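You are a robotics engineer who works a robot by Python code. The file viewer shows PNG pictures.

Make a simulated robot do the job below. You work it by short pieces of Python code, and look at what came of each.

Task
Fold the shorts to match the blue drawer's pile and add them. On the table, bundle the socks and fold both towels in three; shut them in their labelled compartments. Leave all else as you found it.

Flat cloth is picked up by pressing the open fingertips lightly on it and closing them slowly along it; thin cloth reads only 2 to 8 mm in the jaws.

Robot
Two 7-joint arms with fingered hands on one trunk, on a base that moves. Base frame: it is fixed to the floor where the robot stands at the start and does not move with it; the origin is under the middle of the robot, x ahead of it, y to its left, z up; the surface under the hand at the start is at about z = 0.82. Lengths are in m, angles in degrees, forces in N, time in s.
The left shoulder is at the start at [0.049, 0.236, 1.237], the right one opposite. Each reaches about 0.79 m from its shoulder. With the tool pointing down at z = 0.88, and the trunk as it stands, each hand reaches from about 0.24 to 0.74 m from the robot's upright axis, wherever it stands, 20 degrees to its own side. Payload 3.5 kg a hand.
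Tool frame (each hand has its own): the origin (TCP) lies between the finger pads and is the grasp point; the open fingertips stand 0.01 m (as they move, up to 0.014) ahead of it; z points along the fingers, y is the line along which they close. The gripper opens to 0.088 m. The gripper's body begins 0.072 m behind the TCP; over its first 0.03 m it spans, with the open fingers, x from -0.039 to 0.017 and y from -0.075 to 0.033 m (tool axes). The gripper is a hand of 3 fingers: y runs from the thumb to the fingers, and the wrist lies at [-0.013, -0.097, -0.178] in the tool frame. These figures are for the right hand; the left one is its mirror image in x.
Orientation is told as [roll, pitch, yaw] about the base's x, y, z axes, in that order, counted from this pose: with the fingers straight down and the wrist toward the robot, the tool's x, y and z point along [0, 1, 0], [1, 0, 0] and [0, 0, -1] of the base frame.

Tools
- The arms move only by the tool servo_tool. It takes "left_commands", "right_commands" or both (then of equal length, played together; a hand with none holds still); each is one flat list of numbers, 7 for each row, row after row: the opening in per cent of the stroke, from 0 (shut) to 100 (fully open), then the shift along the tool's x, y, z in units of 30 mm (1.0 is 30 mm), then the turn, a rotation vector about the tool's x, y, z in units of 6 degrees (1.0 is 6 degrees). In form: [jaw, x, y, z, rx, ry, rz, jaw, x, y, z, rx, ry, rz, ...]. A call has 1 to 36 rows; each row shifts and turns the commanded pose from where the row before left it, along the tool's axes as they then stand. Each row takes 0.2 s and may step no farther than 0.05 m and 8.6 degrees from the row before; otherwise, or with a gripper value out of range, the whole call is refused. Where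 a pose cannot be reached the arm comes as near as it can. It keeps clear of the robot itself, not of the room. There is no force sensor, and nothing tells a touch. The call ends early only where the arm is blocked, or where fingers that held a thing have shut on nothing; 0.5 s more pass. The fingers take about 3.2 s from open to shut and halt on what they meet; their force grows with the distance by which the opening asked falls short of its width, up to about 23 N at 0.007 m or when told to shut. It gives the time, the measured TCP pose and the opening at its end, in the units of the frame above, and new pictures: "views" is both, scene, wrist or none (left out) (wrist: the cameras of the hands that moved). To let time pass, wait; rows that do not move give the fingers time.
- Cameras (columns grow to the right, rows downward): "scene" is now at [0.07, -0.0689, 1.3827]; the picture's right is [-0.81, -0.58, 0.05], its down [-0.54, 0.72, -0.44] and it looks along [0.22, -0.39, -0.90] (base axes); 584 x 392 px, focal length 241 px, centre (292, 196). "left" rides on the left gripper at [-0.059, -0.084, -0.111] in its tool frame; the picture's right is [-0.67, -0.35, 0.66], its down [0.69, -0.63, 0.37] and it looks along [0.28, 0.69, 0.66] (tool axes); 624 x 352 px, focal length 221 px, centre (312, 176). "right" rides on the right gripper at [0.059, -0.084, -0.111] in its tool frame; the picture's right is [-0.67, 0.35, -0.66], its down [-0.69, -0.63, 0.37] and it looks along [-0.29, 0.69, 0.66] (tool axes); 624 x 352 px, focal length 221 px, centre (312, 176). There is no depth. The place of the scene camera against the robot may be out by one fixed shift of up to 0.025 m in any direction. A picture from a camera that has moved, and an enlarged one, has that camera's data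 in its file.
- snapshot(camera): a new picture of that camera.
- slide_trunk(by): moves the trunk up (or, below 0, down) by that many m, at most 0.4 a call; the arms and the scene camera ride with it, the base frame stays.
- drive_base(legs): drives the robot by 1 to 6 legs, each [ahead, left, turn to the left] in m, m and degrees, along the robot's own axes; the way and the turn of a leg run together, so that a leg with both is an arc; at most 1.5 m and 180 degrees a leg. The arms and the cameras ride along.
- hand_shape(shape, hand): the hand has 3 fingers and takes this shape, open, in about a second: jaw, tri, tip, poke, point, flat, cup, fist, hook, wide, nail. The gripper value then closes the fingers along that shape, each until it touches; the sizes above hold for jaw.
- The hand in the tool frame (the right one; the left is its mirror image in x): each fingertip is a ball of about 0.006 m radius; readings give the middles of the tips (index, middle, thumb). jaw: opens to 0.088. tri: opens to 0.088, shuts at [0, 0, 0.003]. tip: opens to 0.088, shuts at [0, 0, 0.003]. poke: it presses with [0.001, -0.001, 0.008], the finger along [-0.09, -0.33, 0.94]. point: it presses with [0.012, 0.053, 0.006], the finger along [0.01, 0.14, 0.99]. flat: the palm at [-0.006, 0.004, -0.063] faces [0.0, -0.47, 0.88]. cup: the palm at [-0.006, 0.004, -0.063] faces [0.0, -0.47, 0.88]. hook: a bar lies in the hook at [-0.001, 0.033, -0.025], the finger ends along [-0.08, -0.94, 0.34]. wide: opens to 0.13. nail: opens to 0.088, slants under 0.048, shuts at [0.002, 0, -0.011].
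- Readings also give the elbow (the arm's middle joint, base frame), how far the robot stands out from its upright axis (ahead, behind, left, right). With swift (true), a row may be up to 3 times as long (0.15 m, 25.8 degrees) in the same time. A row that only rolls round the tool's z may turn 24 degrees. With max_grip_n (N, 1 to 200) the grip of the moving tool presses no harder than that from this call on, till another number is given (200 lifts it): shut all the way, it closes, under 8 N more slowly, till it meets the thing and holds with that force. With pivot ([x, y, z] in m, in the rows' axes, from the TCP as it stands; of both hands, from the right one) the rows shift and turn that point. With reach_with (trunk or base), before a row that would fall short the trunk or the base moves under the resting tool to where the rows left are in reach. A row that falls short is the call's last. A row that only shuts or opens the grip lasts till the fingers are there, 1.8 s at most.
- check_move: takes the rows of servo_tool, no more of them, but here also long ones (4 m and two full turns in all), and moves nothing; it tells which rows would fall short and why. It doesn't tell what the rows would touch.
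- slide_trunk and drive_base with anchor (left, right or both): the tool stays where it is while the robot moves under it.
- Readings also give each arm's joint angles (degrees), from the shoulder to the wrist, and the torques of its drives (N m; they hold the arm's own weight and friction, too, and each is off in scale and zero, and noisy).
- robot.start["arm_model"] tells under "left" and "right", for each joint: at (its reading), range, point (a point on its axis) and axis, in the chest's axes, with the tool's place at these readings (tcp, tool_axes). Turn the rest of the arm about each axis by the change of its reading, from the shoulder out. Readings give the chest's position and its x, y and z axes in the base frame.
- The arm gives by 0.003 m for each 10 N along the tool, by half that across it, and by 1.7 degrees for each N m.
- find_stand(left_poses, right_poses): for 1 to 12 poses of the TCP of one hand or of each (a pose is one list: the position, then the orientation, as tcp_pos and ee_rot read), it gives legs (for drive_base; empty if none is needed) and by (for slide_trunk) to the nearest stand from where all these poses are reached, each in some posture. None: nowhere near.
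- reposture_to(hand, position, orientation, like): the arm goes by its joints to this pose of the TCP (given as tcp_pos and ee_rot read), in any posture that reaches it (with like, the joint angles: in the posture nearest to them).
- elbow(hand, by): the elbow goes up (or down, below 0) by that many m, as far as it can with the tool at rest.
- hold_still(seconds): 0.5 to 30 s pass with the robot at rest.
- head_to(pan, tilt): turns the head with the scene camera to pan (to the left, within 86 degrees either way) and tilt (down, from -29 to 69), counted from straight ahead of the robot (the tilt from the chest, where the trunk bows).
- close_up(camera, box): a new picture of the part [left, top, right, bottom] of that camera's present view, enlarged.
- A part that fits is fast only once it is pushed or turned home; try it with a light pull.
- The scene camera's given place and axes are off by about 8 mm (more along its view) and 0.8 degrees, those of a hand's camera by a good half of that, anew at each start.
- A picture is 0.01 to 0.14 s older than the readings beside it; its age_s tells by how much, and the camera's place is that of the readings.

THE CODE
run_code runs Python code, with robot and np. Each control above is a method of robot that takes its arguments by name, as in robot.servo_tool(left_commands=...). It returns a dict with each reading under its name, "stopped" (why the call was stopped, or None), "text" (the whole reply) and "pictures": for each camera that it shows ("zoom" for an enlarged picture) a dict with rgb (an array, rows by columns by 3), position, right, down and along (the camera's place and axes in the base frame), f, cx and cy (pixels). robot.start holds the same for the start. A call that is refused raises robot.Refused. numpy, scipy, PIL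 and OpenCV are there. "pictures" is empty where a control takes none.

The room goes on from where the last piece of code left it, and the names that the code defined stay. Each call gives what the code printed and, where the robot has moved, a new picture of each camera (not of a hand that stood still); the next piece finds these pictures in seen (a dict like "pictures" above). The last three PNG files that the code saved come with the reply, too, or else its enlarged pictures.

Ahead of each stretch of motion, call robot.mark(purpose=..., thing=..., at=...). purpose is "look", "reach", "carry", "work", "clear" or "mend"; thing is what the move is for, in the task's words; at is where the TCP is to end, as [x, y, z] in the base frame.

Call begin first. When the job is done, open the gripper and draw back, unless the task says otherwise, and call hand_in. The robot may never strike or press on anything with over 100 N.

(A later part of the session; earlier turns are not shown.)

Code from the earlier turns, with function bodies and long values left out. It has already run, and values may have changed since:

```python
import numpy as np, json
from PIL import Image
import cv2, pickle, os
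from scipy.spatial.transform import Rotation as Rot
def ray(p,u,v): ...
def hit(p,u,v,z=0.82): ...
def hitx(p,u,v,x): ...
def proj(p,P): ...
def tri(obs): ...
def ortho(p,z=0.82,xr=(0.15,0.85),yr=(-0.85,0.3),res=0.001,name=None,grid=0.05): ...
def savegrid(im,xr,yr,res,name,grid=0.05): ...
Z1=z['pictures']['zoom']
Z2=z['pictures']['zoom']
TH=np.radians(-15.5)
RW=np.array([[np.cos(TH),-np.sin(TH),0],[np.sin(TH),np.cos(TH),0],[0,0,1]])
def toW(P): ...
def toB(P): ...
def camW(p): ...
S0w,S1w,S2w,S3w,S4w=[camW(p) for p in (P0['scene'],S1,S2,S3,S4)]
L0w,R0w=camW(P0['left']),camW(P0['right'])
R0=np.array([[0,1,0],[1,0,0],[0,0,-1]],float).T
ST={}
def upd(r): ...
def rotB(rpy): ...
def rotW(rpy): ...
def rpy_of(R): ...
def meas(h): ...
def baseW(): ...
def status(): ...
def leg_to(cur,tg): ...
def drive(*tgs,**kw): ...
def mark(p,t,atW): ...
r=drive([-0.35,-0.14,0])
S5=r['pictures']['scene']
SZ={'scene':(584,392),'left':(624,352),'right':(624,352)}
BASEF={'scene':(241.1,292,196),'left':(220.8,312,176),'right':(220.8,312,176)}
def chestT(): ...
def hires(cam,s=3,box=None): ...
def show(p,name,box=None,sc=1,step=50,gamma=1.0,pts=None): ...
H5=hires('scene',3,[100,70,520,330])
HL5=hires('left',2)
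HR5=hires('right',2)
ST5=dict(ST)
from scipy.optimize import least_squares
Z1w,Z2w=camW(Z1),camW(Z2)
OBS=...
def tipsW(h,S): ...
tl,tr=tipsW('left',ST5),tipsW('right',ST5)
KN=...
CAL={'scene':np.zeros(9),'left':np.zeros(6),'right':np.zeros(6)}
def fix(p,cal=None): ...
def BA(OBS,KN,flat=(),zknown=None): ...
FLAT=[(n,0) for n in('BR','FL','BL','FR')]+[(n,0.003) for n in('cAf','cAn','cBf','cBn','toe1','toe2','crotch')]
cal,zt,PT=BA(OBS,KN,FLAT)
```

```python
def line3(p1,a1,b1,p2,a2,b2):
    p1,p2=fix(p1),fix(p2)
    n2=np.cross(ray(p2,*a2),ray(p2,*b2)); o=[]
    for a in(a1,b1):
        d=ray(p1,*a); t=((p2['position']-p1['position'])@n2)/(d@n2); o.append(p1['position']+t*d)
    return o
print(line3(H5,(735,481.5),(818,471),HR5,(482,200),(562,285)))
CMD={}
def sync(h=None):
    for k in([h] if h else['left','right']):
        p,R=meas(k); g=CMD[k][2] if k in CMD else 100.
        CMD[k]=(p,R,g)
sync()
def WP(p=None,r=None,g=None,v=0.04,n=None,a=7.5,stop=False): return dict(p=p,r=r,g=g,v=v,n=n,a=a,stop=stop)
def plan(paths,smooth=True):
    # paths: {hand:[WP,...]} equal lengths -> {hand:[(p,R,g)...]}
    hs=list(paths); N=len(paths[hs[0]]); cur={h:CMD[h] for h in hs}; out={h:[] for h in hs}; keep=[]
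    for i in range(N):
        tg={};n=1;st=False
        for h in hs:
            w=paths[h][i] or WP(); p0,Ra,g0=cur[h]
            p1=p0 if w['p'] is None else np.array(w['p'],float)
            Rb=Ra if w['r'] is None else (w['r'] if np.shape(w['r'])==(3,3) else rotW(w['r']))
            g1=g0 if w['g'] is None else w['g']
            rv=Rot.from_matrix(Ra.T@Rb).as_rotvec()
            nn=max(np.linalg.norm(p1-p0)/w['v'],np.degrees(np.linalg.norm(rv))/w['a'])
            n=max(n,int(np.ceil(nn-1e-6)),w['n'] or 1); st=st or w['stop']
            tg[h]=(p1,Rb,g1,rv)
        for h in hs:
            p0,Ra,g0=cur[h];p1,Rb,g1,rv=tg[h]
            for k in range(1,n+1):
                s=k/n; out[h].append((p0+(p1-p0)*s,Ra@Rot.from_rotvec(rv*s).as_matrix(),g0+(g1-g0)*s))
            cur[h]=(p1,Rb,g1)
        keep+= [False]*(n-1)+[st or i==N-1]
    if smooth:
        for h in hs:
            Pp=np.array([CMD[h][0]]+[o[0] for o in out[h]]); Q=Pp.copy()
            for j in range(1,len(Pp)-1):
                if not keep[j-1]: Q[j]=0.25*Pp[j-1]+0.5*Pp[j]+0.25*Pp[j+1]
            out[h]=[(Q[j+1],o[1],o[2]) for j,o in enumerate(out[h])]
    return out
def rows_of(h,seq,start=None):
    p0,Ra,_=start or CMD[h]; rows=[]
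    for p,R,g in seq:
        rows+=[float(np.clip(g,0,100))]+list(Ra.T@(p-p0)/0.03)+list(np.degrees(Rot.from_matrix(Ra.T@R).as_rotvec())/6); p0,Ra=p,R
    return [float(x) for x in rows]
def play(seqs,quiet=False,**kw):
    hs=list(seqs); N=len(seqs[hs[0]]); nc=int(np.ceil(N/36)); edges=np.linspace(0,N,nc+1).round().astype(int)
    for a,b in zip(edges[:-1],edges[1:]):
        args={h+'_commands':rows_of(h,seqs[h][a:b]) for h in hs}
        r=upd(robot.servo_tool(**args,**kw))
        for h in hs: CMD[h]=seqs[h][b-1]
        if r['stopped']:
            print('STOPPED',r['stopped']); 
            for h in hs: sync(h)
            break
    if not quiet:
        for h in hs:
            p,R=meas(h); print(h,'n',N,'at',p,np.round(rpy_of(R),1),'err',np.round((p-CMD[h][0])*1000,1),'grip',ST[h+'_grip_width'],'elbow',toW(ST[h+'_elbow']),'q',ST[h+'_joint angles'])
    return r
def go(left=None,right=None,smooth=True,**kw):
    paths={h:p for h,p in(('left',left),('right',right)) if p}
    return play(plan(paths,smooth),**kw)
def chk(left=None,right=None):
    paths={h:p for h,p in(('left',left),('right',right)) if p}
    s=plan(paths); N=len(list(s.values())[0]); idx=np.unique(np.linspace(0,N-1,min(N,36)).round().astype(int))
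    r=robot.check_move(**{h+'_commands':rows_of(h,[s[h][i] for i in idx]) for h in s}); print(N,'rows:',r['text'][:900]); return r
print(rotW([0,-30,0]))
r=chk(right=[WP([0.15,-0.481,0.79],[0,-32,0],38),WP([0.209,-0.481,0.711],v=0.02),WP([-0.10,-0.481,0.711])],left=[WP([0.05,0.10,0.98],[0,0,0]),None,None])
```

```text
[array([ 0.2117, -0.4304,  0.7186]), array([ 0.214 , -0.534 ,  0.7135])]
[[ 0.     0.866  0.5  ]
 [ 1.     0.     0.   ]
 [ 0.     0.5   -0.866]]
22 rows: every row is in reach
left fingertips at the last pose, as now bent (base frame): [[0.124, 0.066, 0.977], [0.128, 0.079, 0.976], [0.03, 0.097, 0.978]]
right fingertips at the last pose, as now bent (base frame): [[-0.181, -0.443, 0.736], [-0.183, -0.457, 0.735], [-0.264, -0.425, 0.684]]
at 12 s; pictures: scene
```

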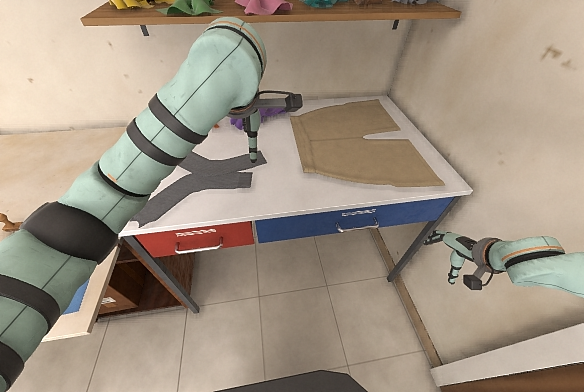

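```python
mark('reach','blue drawer handle',[0.18,-0.481,0.755])
r=go(right=[WP([0.125,-0.49,0.815],[0,-36,0],45),WP([0.18,-0.481,0.755],[0,-40,0],36,v=0.025)],left=[WP([0.06,0.06,1.0],[0,0,0]),WP([0.03,0.10,0.96])])
def hi(cam,s=2,box=None):
    p=hires(cam,s,box); p['hd']=baseW()[2]; return p
A=hi('right',2); B=hi('scene',5,[300,170,440,290])
show(A,'a1.png',gamma=0.8,pts=proj(fix(A),[[0.2125,-0.43,0.717],[0.2125,-0.481,0.717],[0.2125,-0.535,0.717]]));show(B,'a2.png',pts=proj(fix(B),[[0.2125,-0.43,0.717],[0.2125,-0.535,0.717]]+tipsW('right',ST)))
```

```text
left n 11 at [0.0329 0.1019 0.96  ] [0.1 0.1 0. ] err [2.9 1.9 0. ] grip 0.0876 elbow [-0.2314  0.3219  1.031 ] q [14.8, 49.5, -19.2, 138.8, 65.2, -113.1, 86.1]
right n 11 at [ 0.1818 -0.4799  0.755 ] [ -0.2 -39.9   0.1] err [1.8 1.1 0. ] grip 0.0309 elbow [-0.2731 -0.4597  0.937 ] q [6.1, 16.2, 1.6, 70.6, -44.6, 6.8, 56.5]
at 15 s; pictures: scene, right, left, a1.png, a2.png
```

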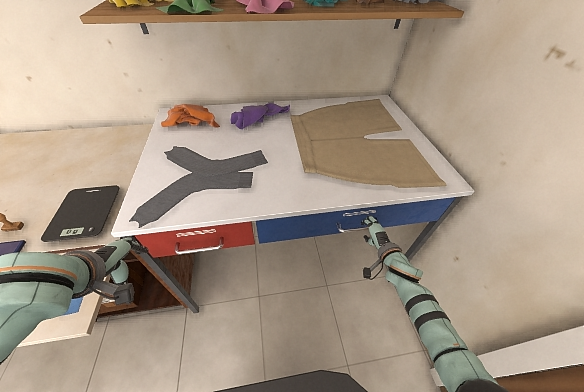

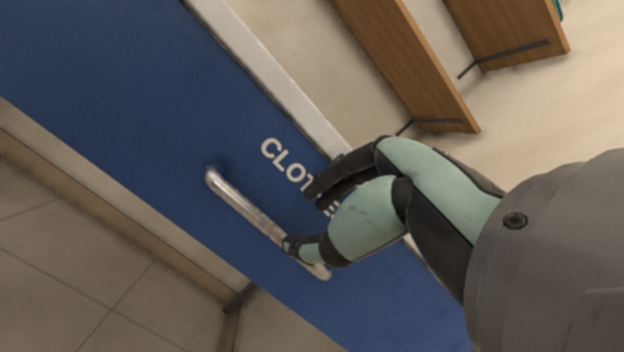

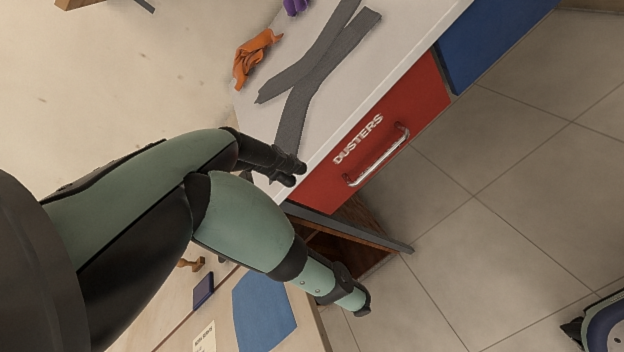

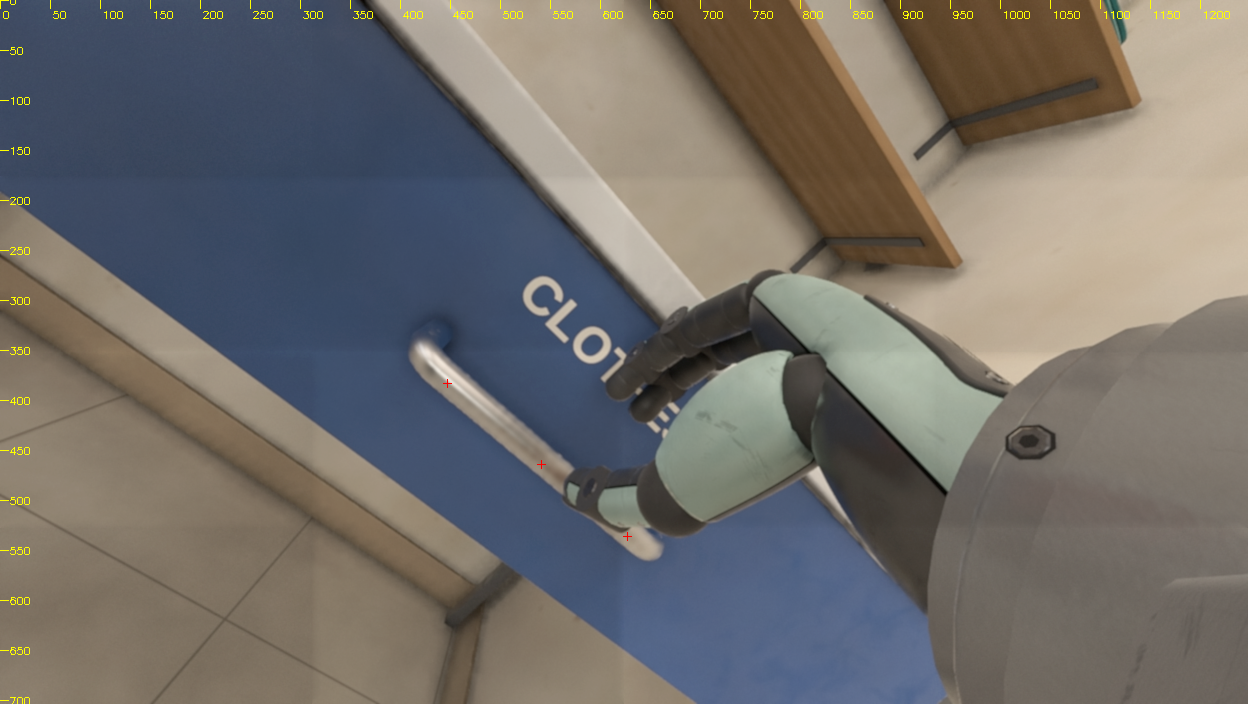

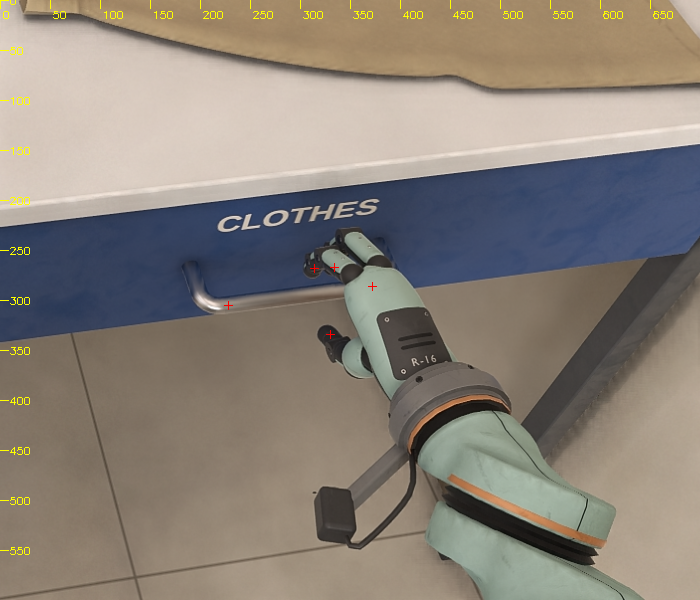

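```python
sync()
mark('reach','blue drawer handle',[0.215,-0.481,0.7135])
r=go(right=[WP([0.215,-0.481,0.7135],v=0.018,stop=True),WP(g=0,n=1)])
print(ST['right_fingertips'])
mark('work','blue drawer',[0.10,-0.481,0.7135])
r=go(right=[WP([0.20,-0.481,0.7135],v=0.008),WP([0.10,-0.481,0.7135],v=0.025)])
print(ST['right_fingertips'],ST['right_joint torques'])
```

```text
right n 4 at [ 0.2155 -0.4812  0.7129] [ -0.1 -39.9   0.1] err [ 0.5 -0.2 -0.6] grip 0.0 elbow [-0.2052 -0.4274  0.946 ] q [18.9, 9.6, 15.9, 45.8, -47.6, 23.5, 36.6]
[[0.0048, 0.0066, 0.0038], [-0.0093, 0.0031, 0.0041], [0.0002, -0.0071, 0.0033]]
right n 6 at [ 0.1036 -0.4804  0.7107] [ -0.1 -39.8   0.2] err [ 3.6  0.6 -2.8] grip 0.0 elbow [-0.3293 -0.4255  0.927 ] q [-3.7, 8.3, 10.2, 72.1, -50.8, 19.8, 46.4]
[[0.0043, 0.0046, 0.0026], [-0.0111, 0.001, 0.0016], [0.0006, -0.0026, 0.001]] [1.09, 3.64, 1.87, 6.33, 0.28, 0.64, 0.01]
at 19 s; pictures: scene, right
```

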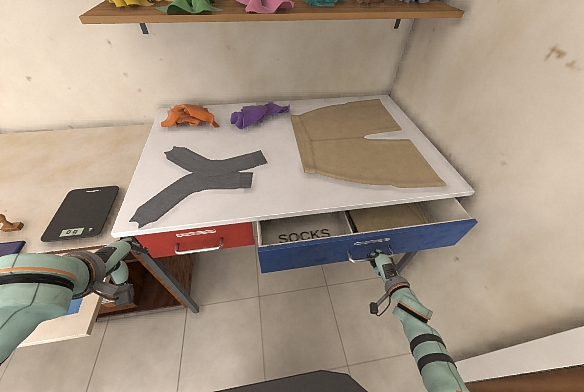

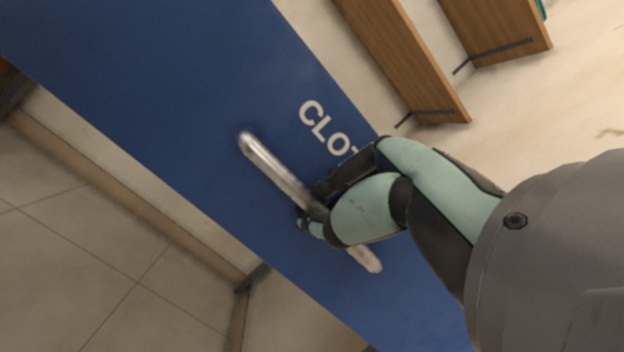

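```python
mark('work','blue drawer',[-0.07,-0.481,0.7135])
r=go(right=[WP([-0.03,-0.481,0.7135],v=0.03),WP([-0.07,-0.481,0.7135],v=0.014)])
print(ST['right_fingertips'],ST['right_joint torques'])
D1=hi('scene',5,[240,170,540,340]); show(D1,'a1.png',gamma=0.75)
```

```text
right n 8 at [-0.0654 -0.481   0.7107] [ -0.1 -39.7   0.2] err [ 4.6  0.  -2.8] grip 0.0 elbow [-0.4638 -0.3932  0.958 ] q [-29.3, 3.5, 12.1, 88.4, -51.2, 32.9, 38.8]
[[0.0052, 0.005, 0.0017], [-0.0059, 0.0005, 0.0029], [0.0016, -0.0036, 0.001]] [-5.69, 2.08, 3.07, 5.24, 0.48, 1.07, 0.02]
at 22 s; pictures: scene, right, a1.png
```

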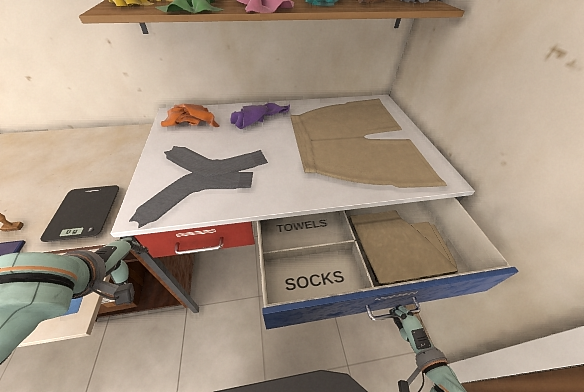

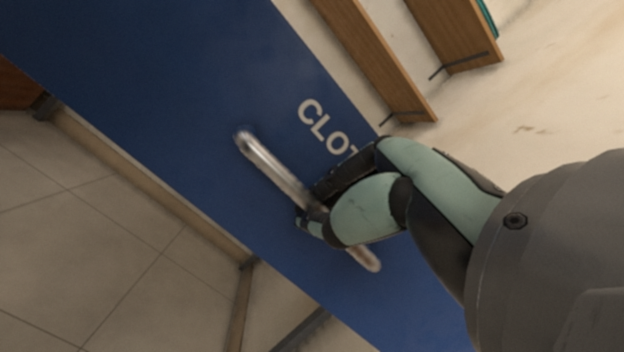

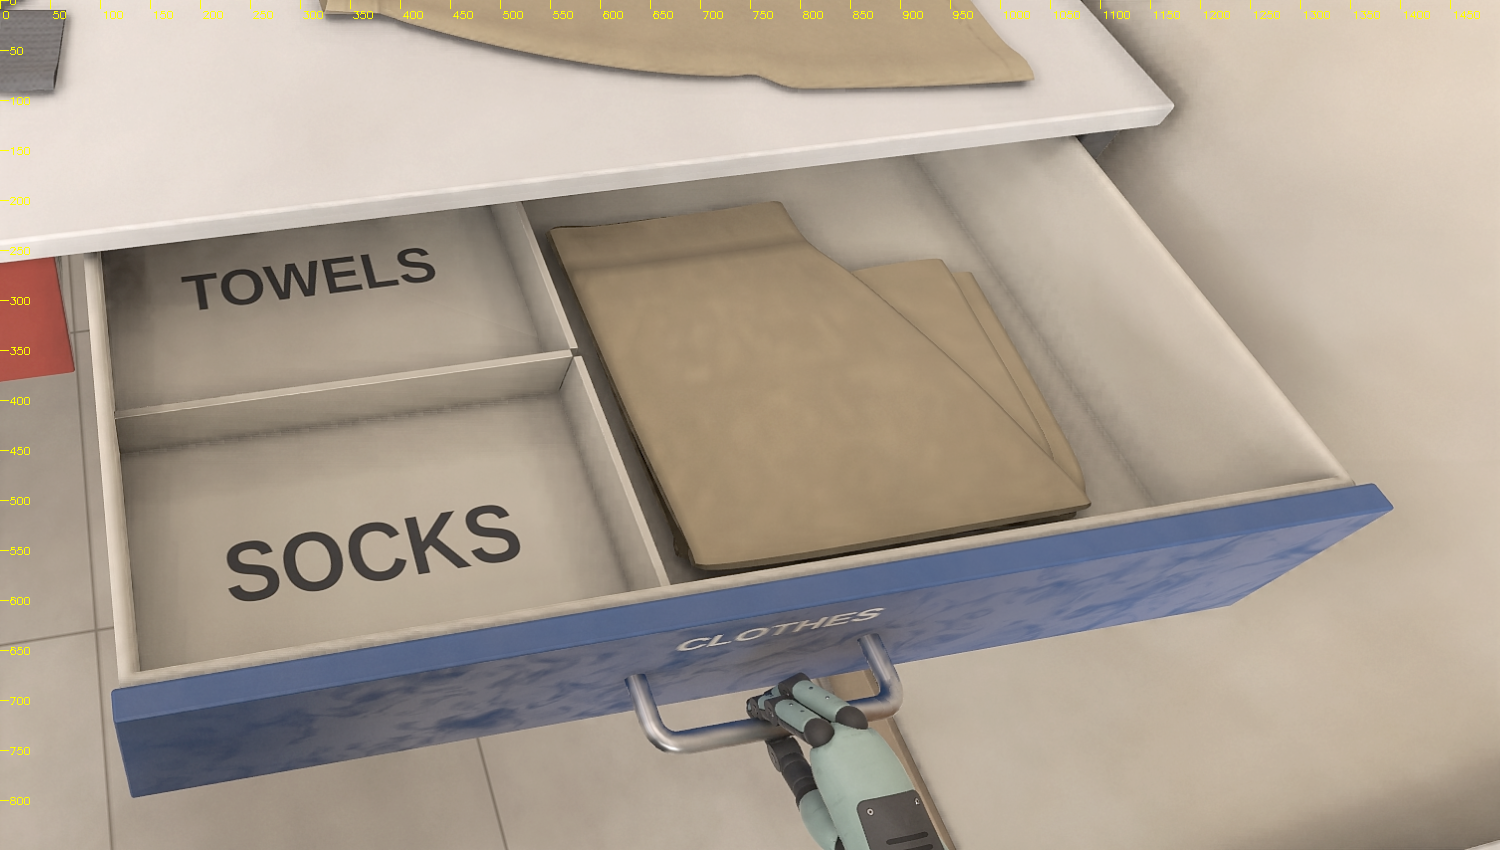

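```python
D1f=fix(D1); ST_D1=dict(ST)
z=hi('scene',6,[340,200,470,292]); show(z,'a1.png',sc=1.8,gamma=0.7)
DL=hi('left',2)
ortho(D1f,z=0.70,xr=(-0.1,0.45),yr=(-0.9,-0.1),res=0.0007,name='a2.png')
H6=hi('scene',4,[110,85,480,240]); H6f=fix(H6)
ortho(H6f,z=0.823,xr=(0.2,1.0),yr=(-0.92,0.32),res=0.001,name='a3.png')
for n,(u,v) in dict(fl=(112,690),fr=(1375,484),fl2=(114,721),fr2=(1393,508)).items(): print(n,hit(D1f,u,v,0.79),hit(D1f,u,v,0.785))
print('bottom',hit(D1f,132,797,0.653),hit(D1f,1232,604,0.653))
print('floor',[hit(D1f,u,v,0.665) for u,v in[(122,455),(558,390),(632,590),(1155,503),(912,156),(495,210)]])
for zz in(0.70,0.71,0.72):print('div',zz,[hit(D1f,u,v,zz) for u,v in[(115,414),(575,352),(667,583),(520,203)]])
print('rim',[hit(D1f,u,v,0.775) for u,v in[(93,252),(128,678),(1076,137),(1348,480)]])
```

```text
fl [-0.0158 -0.1291  0.79  ] [-0.0142 -0.1288  0.785 ]
fr [-0.0181 -0.8367  0.79  ] [-0.0166 -0.8422  0.785 ]
fl2 [-0.03   -0.1288  0.79  ] [-0.0286 -0.1286  0.785 ]
fr2 [-0.0322 -0.8358  0.79  ] [-0.0308 -0.8412  0.785 ]
bottom [-0.0323 -0.1293  0.653 ] [-0.0339 -0.8304  0.653 ]
floor [array([ 0.1708, -0.1426,  0.665 ]), array([ 0.173 , -0.4488,  0.665 ]), array([ 0.0309, -0.4488,  0.665 ]), array([ 0.0313, -0.8151,  0.665 ]), array([ 0.3371, -0.8116,  0.665 ]), array([ 0.3339, -0.4515,  0.665 ])]
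div 0.7 [array([ 0.1826, -0.1413,  0.7   ]), array([ 0.1814, -0.4563,  0.7   ]), array([ 0.0204, -0.4576,  0.7   ]), array([ 0.3122, -0.4585,  0.7   ])]
div 0.71 [array([ 0.1771, -0.1416,  0.71  ]), array([ 0.1759, -0.4521,  0.71  ]), array([ 0.0172, -0.4534,  0.71  ]), array([ 0.3048, -0.4543,  0.71  ])]
div 0.72 [array([ 0.1716, -0.1418,  0.72  ]), array([ 0.1705, -0.4479,  0.72  ]), array([ 0.014 , -0.4491,  0.72  ]), array([ 0.2975, -0.4501,  0.72  ])]
rim [array([ 0.2596, -0.1388,  0.775 ]), array([-0.0067, -0.1368,  0.775 ]), array([ 0.256 , -0.8435,  0.775 ]), array([-0.0089, -0.8393,  0.775 ])]
at 22 s; pictures: a1.png, a2.png, a3.png
```

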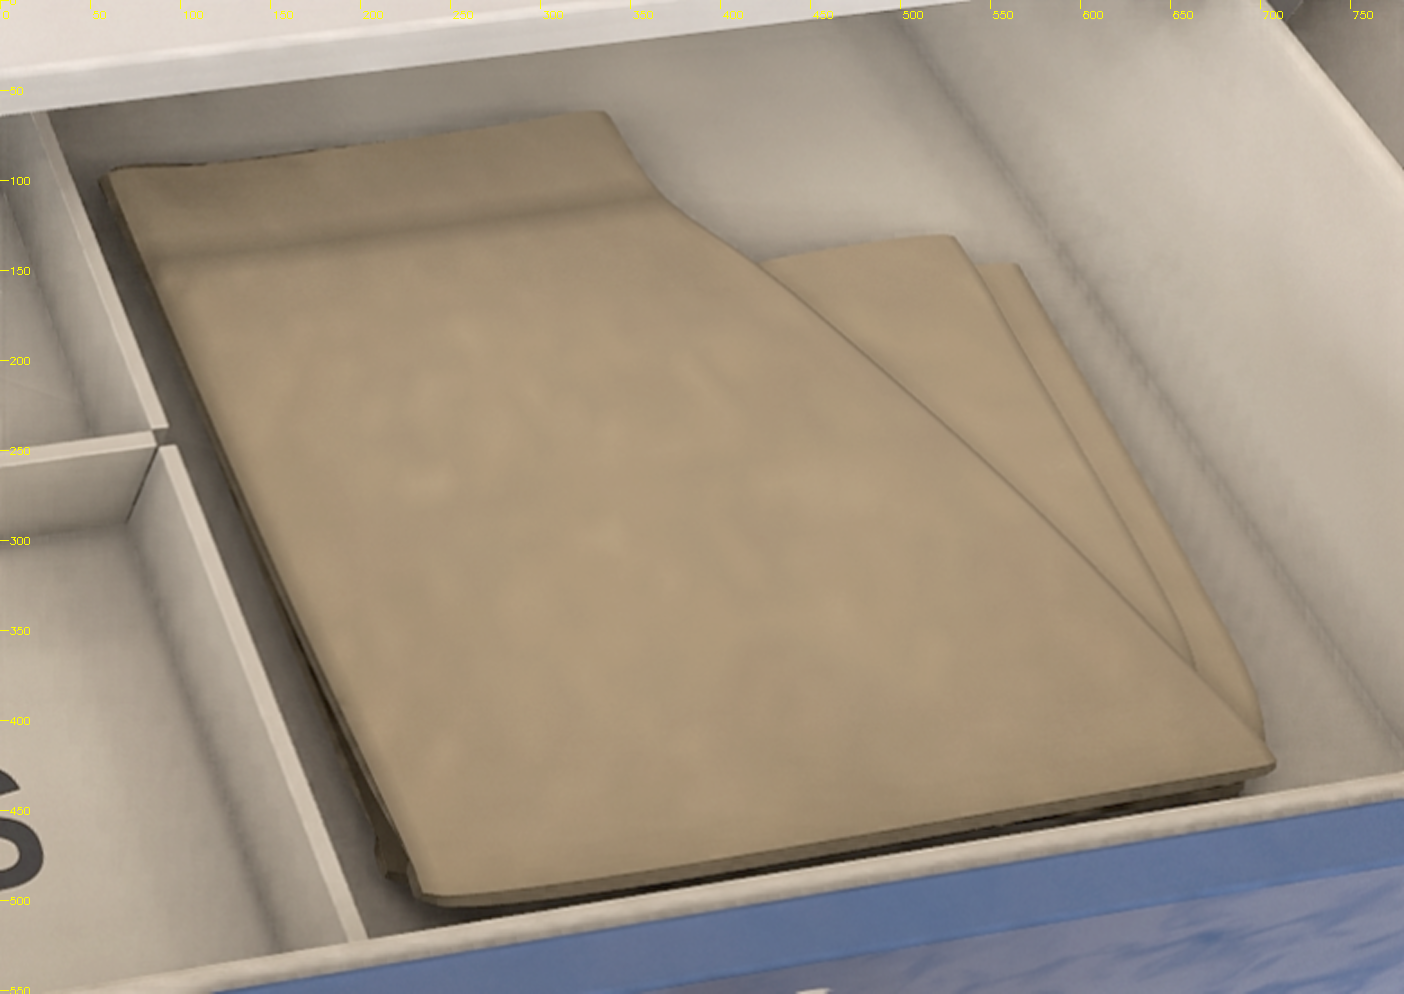

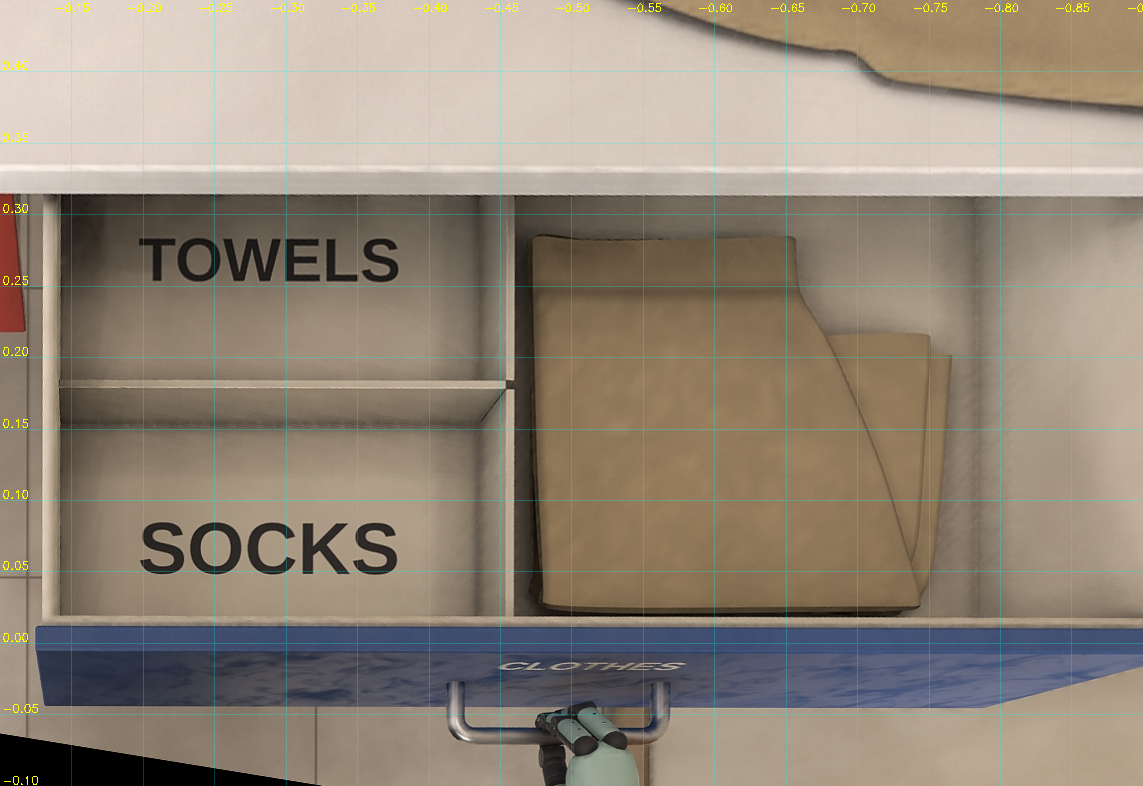

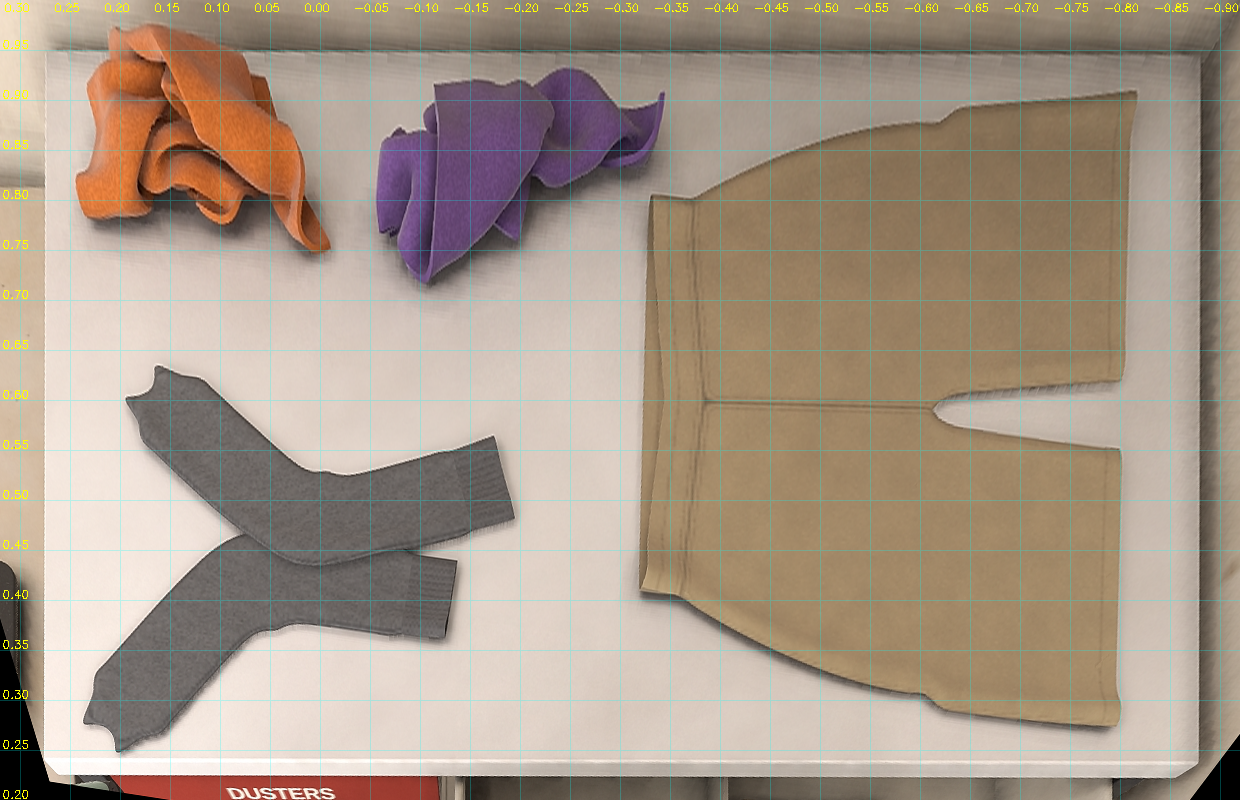

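```python
mark('work','blue drawer',[0.217,-0.481,0.7135])
r=go(right=[WP([-0.05,-0.481,0.7135],v=0.012),WP([0.18,-0.481,0.7135],v=0.035),WP([0.218,-0.481,0.7135],v=0.01)])
print(ST['right_fingertips'],ST['right_joint torques'])
def poseB(p,rpy):
    return [float(x) for x in toB(p)]+[float(x) for x in rpy_of(RW@(rpy if np.shape(rpy)==(3,3) else rotW(rpy)))]
def fstand(L=None,Rr=None):
    kw={}
    if L: kw['left_poses']=[poseB(*a) for a in L]
    if Rr: kw['right_poses']=[poseB(*a) for a in Rr]
    r=robot.find_stand(**kw); return r
for t in(0,-15,-30):
    r=fstand([([0.79,-0.36,0.83],[0,t,0]),([0.42,-0.35,0.83],[0,0,0])],[([0.885,-0.75,0.83],[0,t,0]),([0.30,-0.75,0.83],[0,0,0])]); print(t,r['text'])
A=hi('scene',5,[230,180,480,280]); show(A,'a1.png')
```

```text
right n 13 at [ 0.2135 -0.4818  0.7099] [ -0.2 -39.9   0.1] err [-4.5 -0.8 -3.6] grip 0.0 elbow [-0.2043 -0.4271  0.946 ] q [19.1, 9.5, 16.4, 44.8, -47.2, 24.3, 35.1]
[[0.0059, -0.001, 0.0014], [-0.007, -0.003, 0.0004], [0.0003, -0.0051, 0.0011]] [18.95, 3.79, 0.41, 11.02, 0.76, 1.92, 0.21]
0 legs: None
by: None
-15 legs: None
by: None
-30 legs: None
by: None
at 25 s; pictures: scene, right, a1.png
```

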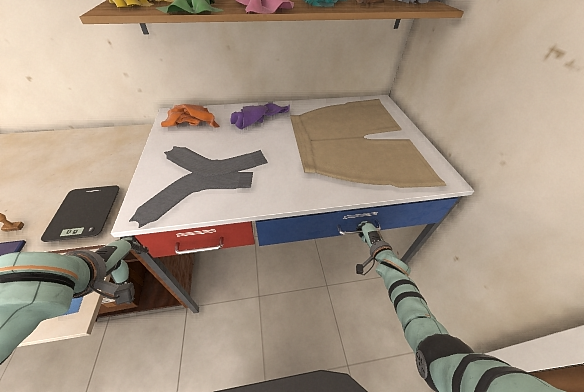

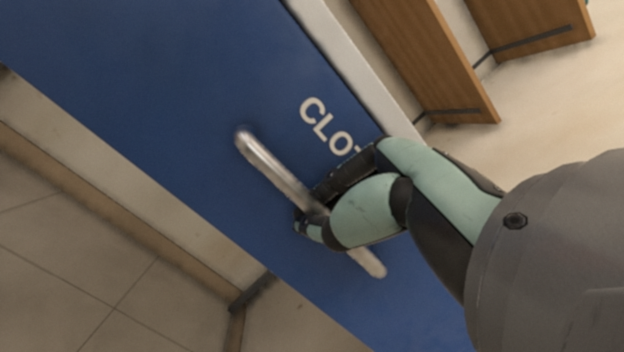

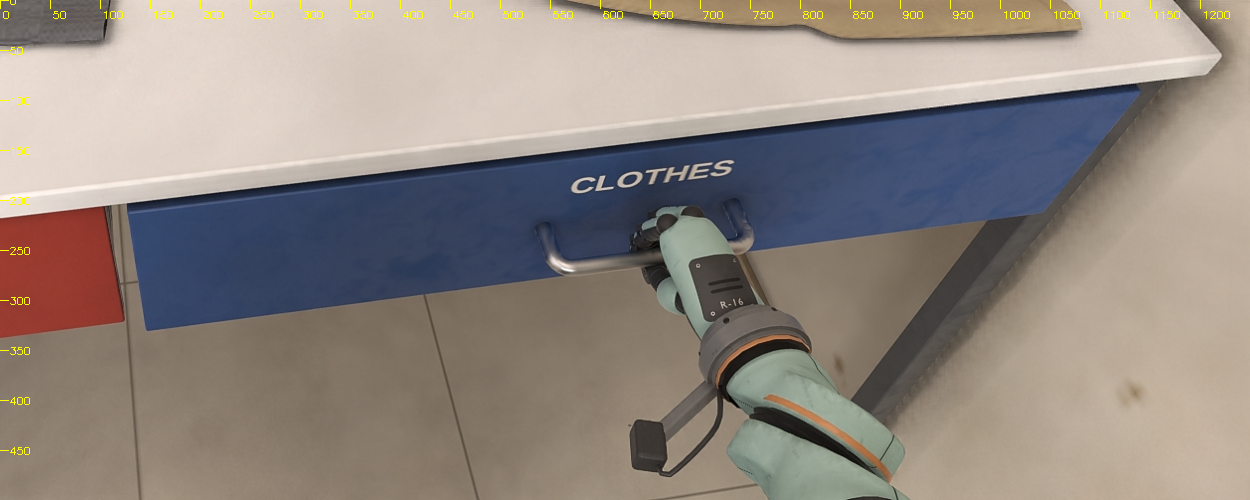

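```python
AM=robot.start['arm_model']
def fk(h,q):
    m=AM[h]; R=np.eye(3); t=np.zeros(3); pts=[]
    for i in range(7):
        a=np.array(m['axis'][i]); a=a/np.linalg.norm(a); p=np.array(m['point'][i]); pts.append(R@p+t)
        Ri=Rot.from_rotvec(a*np.radians(q[i]-m['at'][i])).as_matrix()
        t=R@(p-Ri@p)+t; R=R@Ri
    return R@np.array(m['tcp'])+t, R@np.array(m['tool_axes']).T, np.array(pts)
def chestW():
    return toW(ST['chest position']), RW.T@np.array(ST['chest axes']).T
for h in('left','right'):
    c,Rc=chestW(); p,R,pts=fk(h,ST[h+'_joint angles']); print(c+Rc@p,meas(h)[0],c+Rc@pts[3],toW(ST[h+'_elbow']))
def ik(h,p,R,ch,q0,w=0.002):
    c,Rc=ch; pl=Rc.T@(np.array(p)-c); Rl=Rc.T@R; rg=np.array(AM[h]['range']); q0=np.clip(q0,rg[:,0]+3.1,rg[:,1]-3.1)
    def f(q):
        a,b,_=fk(h,q); return np.concatenate([(a-pl)*100,Rot.from_matrix(b@Rl.T).as_rotvec()*20,(q-q0)*w])
    s=least_squares(f,q0,bounds=(rg[:,0]+3,rg[:,1]-3),max_nfev=60); e=f(s.x)
    return s.x,np.linalg.norm(e[:3])/100,np.degrees(np.linalg.norm(e[3:6])/20),c+Rc@fk(h,s.x)[2][3]
for t in(0,-15,-30):
    r=fstand([([0.79,-0.36,0.83],[0,t,0])],[([0.885,-0.75,0.83],[0,t,0])]); print(t,r['text'])
for x in(0.4,0.5,0.6):
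    r=fstand(None,[([x,-0.4,0.83],[0,0,0]),([x-0.45,-0.4,0.83],[0,0,0])]); print(x,r['text'])
r=robot.check_move(right_commands=rows_of('right',[(np.array([0.5,-0.4,0.83]),rotW([0,0,0]),50)])); print(r['text'])
r=robot.check_move(right_commands=rows_of('right',[(np.array([0.43,-0.4,0.83]),rotW([0,0,0]),50)])); print(r['text'])
r=robot.check_move(right_commands=rows_of('right',[(np.array([0.5,-0.4,0.83]),rotW([0,-25,0]),50)])); print(r['text'])
```

```text
[0.031  0.1026 0.961 ] [0.0331 0.1011 0.9595] [-0.2323  0.323   1.0302] [-0.2314  0.3219  1.031 ]
[ 0.212  -0.4803  0.7129] [ 0.2135 -0.4818  0.7099] [-0.2054 -0.4255  0.9468] [-0.2043 -0.4271  0.946 ]
0 legs: None
by: None
-15 legs: None
by: None
-30 legs: None
by: None
0.4 legs: [[0.225, 0.075, 0.0]]
by: 0.0
0.5 legs: [[0.3, 0.075, 0.0]]
by: 0.0
0.6 legs: [[0.3, 0.15, 0.0]]
by: -0.3
right hand would fall short: row 1 (row 1: the arm is stretched; short by 0.189 m and 24.0 degrees; the last pose is in reach with the trunk moved by -0.3 m; with reach_with the robot looks for a place from which the rows are in reach)
right fingertips at the last pose, as now bent (base frame): [[0.376, -0.514, 0.828], [0.37, -0.525, 0.83], [0.37, -0.518, 0.829]]
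right hand would fall short: row 1 (row 1: the arm is stretched; short by 0.105 m and 16.0 degrees; the last pose is in reach with the trunk moved by -0.25 m; with reach_with the robot looks for a place from which the rows are in reach)
right fingertips at the last pose, as now bent (base frame): [[0.308, -0.496, 0.828], [0.302, -0.506, 0.83], [0.302, -0.499, 0.829]]
right hand would fall short: row 1 (row 1: the arm is stretched; short by 0.2 m and 10.0 degrees; the last pose is in reach with the trunk moved by -0.25 m; with reach_with the robot looks for a place from which the rows are in reach)
right fingertips at the last pose, as now bent (base frame): [[0.377, -0.515, 0.828], [0.37, -0.525, 0.828], [0.37, -0.518, 0.826]]
at 25 s; pictures: scene
```

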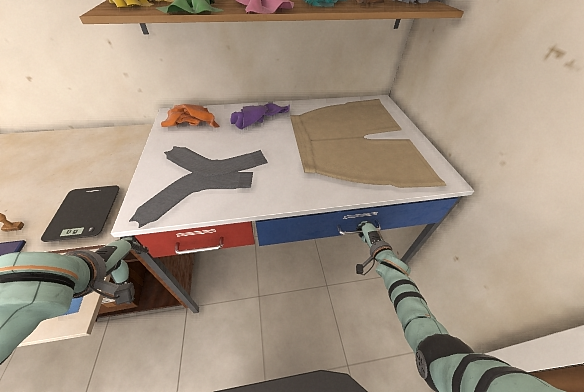

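```python
import datetime, re
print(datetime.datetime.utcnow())
b=baseW()
for t in(0,-20):
  for dx in np.arange(0.68,0.96,0.03):
    r=robot.check_move(right_commands=rows_of('right',[(np.array([b[0]+dx,b[1]-0.24,0.825]),rotW([0,t,0]),50)])); s=r['text'].split('\n')[0]
    print(t,round(dx,2),s[s.find('degrees;')+8:][:110] if 'degrees;' in s else s[:150])
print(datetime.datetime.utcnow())
```

```text
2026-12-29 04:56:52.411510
0 0.68 every row is in reach
0 0.71  the last pose is in reach with the trunk moved by -0.1 m; with reach_with the robot looks for a place from wh
0 0.74  the last pose is in reach with the trunk moved by -0.15 m; with reach_with the robot looks for a place from w
0 0.77  the last pose is in reach with the trunk moved by -0.2 m; with reach_with the robot looks for a place from wh
0 0.8  the last pose is in reach with the trunk moved by -0.3 m; with reach_with the robot looks for a place from wh
0 0.83  the last pose is in reach with the trunk moved by -0.25 m; with reach_with the robot looks for a place from w
0 0.86  the last pose is in reach with the trunk moved by -0.3 m; with reach_with the robot looks for a place from wh
0 0.89  no clear posture reaches the last pose from here; it does with the base 0.1 m ahead and 0.0 to the left and t
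0 0.92  no clear posture reaches the last pose from here; it does with the base 0.2 m ahead and 0.0 to the left and t
0 0.95  no clear posture reaches the last pose from here; it does with the base 0.2 m ahead and 0.0 to the left and t
-20 0.68 every row is in reach
-20 0.71 every row is in reach
-20 0.74  the last pose is in reach with the trunk moved by -0.1 m; with reach_with the robot looks for a place from wh
-20 0.77  the last pose is in reach with the trunk moved by -0.15 m; with reach_with the robot looks for a place from w
-20 0.8  the last pose is in reach with the trunk moved by -0.2 m; with reach_with the robot looks for a place from wh
-20 0.83  the last pose is in reach with the trunk moved by -0.25 m; with reach_with the robot looks for a place from w
-20 0.86  the last pose is in reach with the trunk moved by -0.3 m; with reach_with the robot looks for a place from wh
-20 0.89  the last pose is in reach with the trunk moved by -0.25 m; with reach_with the robot looks for a place from w
-20 0.92  the last pose is in reach with the trunk moved by -0.3 m; with reach_with the robot looks for a place from wh
-20 0.95  no clear posture reaches the last pose from here; it does with the base 0.1 m ahead and 0.0 to the left and t
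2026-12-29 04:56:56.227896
at 25 s; pictures: scene
```

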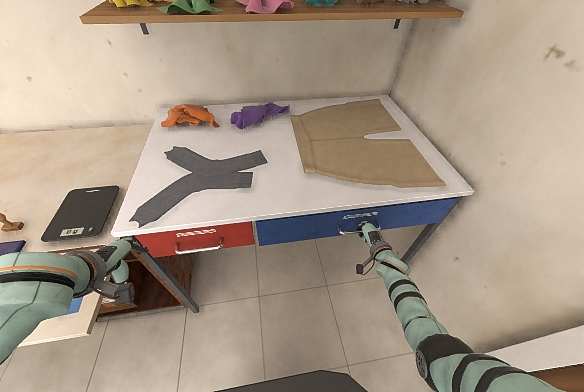

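```python
mark('clear','blue drawer handle',[0.10,-0.40,0.95])
r=go(right=[WP([0.214,-0.481,0.7135],g=38,stop=True),WP(n=3,stop=True),WP([0.165,-0.481,0.77],v=0.025),WP([0.11,-0.44,0.88],[0,-25,0],70),WP([0.12,-0.38,0.95],[0,-15,0],100)],
     left=[None,None,None,WP([0.08,0.08,0.96],[0,-8,0]),WP([0.12,0.05,0.95],[0,-15,0])])
mark('reach','shorts',[0.12,-0.38,0.95])
r=upd(robot.slide_trunk(by=-0.2,anchor='both')); status(); print(ST['chest axes'])
r=upd(robot.head_to(pan=0,tilt=62))
A=hi('scene',2); show(A,'a1.png'); print(A['position'],A['along'])
```

```text
left n 14 at [0.1201 0.0491 0.9491] [  0.2 -14.8  -0. ] err [ 0.1 -0.9 -0.9] grip 0.0876 elbow [-0.1925  0.2714  1.002 ] q [22.2, 38.7, -30.1, 126.2, 35.7, -96.8, 79.2]
right n 14 at [ 0.12   -0.3804  0.9508] [  0.  -15.    0.1] err [ 0.  -0.4  0.8] grip 0.0813 elbow [-0.2152 -0.5972  1.041 ] q [18.9, 51.5, -26.7, 126.7, 39.3, -84.8, 77.2]
t 30.4 stopped None baseW [-0.3441 -0.1388 -0.2   ] chestW [-0.3117 -0.1369  1.0952] trunk [-0.175, 0.28] out [0.53, 0.25, 0.45, 0.56]
left [0.1203 0.0493 0.95  ] [  0.2 -14.9   0. ] grip 0.0876 elbow [-0.088   0.2423  0.886 ] q [41.2, 34.9, -13.3, 142.7, 76.6, -145.4, 100.7]
right [ 0.1203 -0.3814  0.951 ] [  0.1 -15.1   0.1] grip 0.0811 elbow [-0.1378 -0.6256  0.975 ] q [35.7, 63.4, -11.4, 142.9, 73.6, -111.7, 93.8]
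[[0.9425, -0.2623, -0.2072], [0.2682, 0.9634, 0.0004], [0.1995, -0.056, 0.9783]]
[-0.1791 -0.137   1.232 ] [ 0.2781  0.0001 -0.9606]
at 33 s; pictures: scene, right, left, a1.png
```

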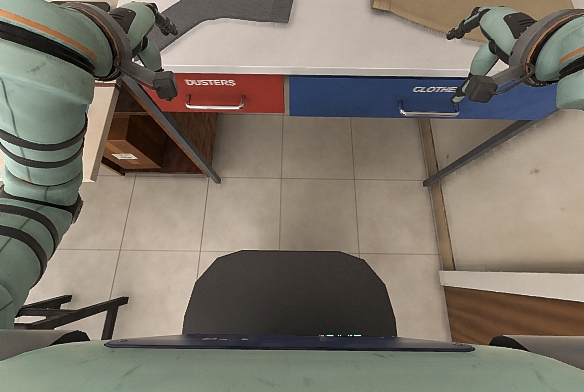

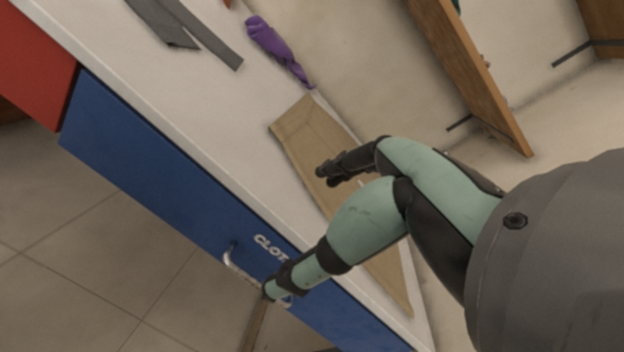

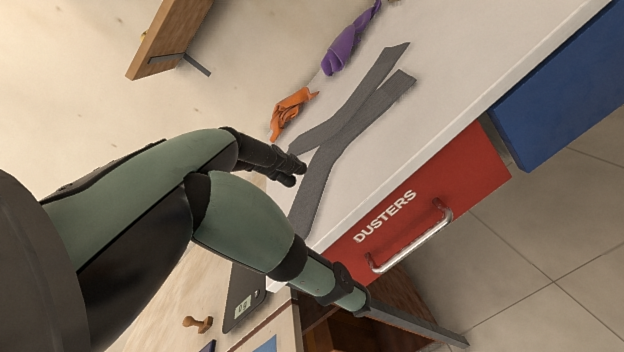

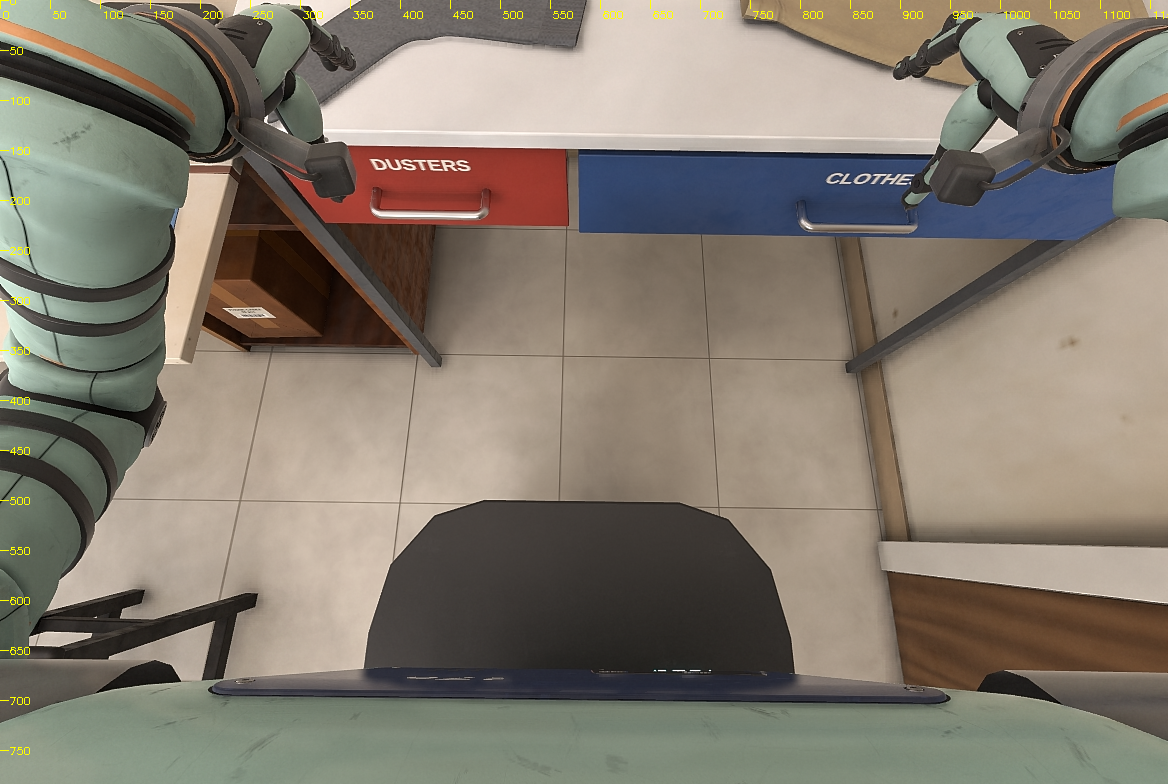

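```python
print(r['text'][-400:])
Abody=A; STbody=dict(ST)
def inframe(p,c,Rc):
    q=dict(p); q['position']=Rc.T@(p['position']-c)
    for k in('right','down','along'): q[k]=Rc.T@p[k]
    return q
c0=toW([-0.0081,-0.0022,1.2258]); Rc0=RW.T@np.array([[0.9978,0.0001,-0.0659],[0,1,0.0018],[0.0659,-0.0017,0.9978]]).T
c1,Rc1=chestW()
a=inframe(Z2w,c0,Rc0); b_=inframe(Abody,c1,Rc1); s0=inframe(S0w,c0,Rc0)
print(a['position'],b_['position'],s0['position'])
print('chest-fixed',tri([(a,88,360),(b_,484,501)]),tri([(a,352,362),(b_,679,503)]))
print('with S0',tri([(s0,262,256),(b_,679,503)]),tri([(s0,250,259),(b_,484,501)]))
a2=inframe(Z2w,np.zeros(3),RW.T); b2=inframe(Abody,np.array([*baseW()[:2],0]),np.eye(3))
print('base-fixed',tri([(a2,88,360),(b2,484,501)]),tri([(a2,352,362),(b2,679,503)]))
show(S0w,'a1.png',box=[120,220,340,392],sc=4,step=10,gamma=0.6)
show(DL,'a2.png',box=[900,450,1248,704],sc=2,gamma=0.6)
```

```text
93.7]
right_joint torques: [7.53, 6.15, 4.76, 1.55, -0.32, -0.02, 0.01]
right_elbow: [-0.3, -0.566, 0.975]
trunk travel left (down, up): [-0.175, 0.28]
robot x, y, heading: [-0.3687, -0.0418, -15.7]
stands out: [0.53, 0.25, 0.45, 0.56]
chest position: [-0.3367, -0.0486, 1.0952]
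chest axes: [[0.9424, -0.2623, -0.2074], [0.2682, 0.9634, 0.0004], [0.1997, -0.056, 0.9783]]
head pan, tilt: [0.0, 61.9]
[ 0.1263 -0.0001  0.189 ] [ 0.1011 -0.      0.1613] [ 0.0676 -0.0664  0.1618]
chest-fixed (array([ 0.1586,  0.0439, -0.0476]), [array([ 0.3, -0. ]), array([-0.2,  0. ])]) (array([ 0.1582, -0.0419, -0.0493]), [array([0.1, 0. ]), array([-0.1,  0. ])])
with S0 (array([ 0.3112, -0.179 , -0.7067]), [array([-6.5, -2.5]), array([ 4.8, 13.8])]) (array([ 0.0256, -0.0457,  0.3718]), [array([16. , 12.1]), array([  0.6, -38. ])])
base-fixed (array([ 0.2753,  0.3817, -0.6459]), [array([-0.3, -0.9]), array([0.3, 0.5])]) (array([ 0.2653, -0.3484, -0.5959]), [array([ 0.2, -0.4]), array([-0.2,  0.3])])
at 33 s; pictures: a1.png, a2.png
```

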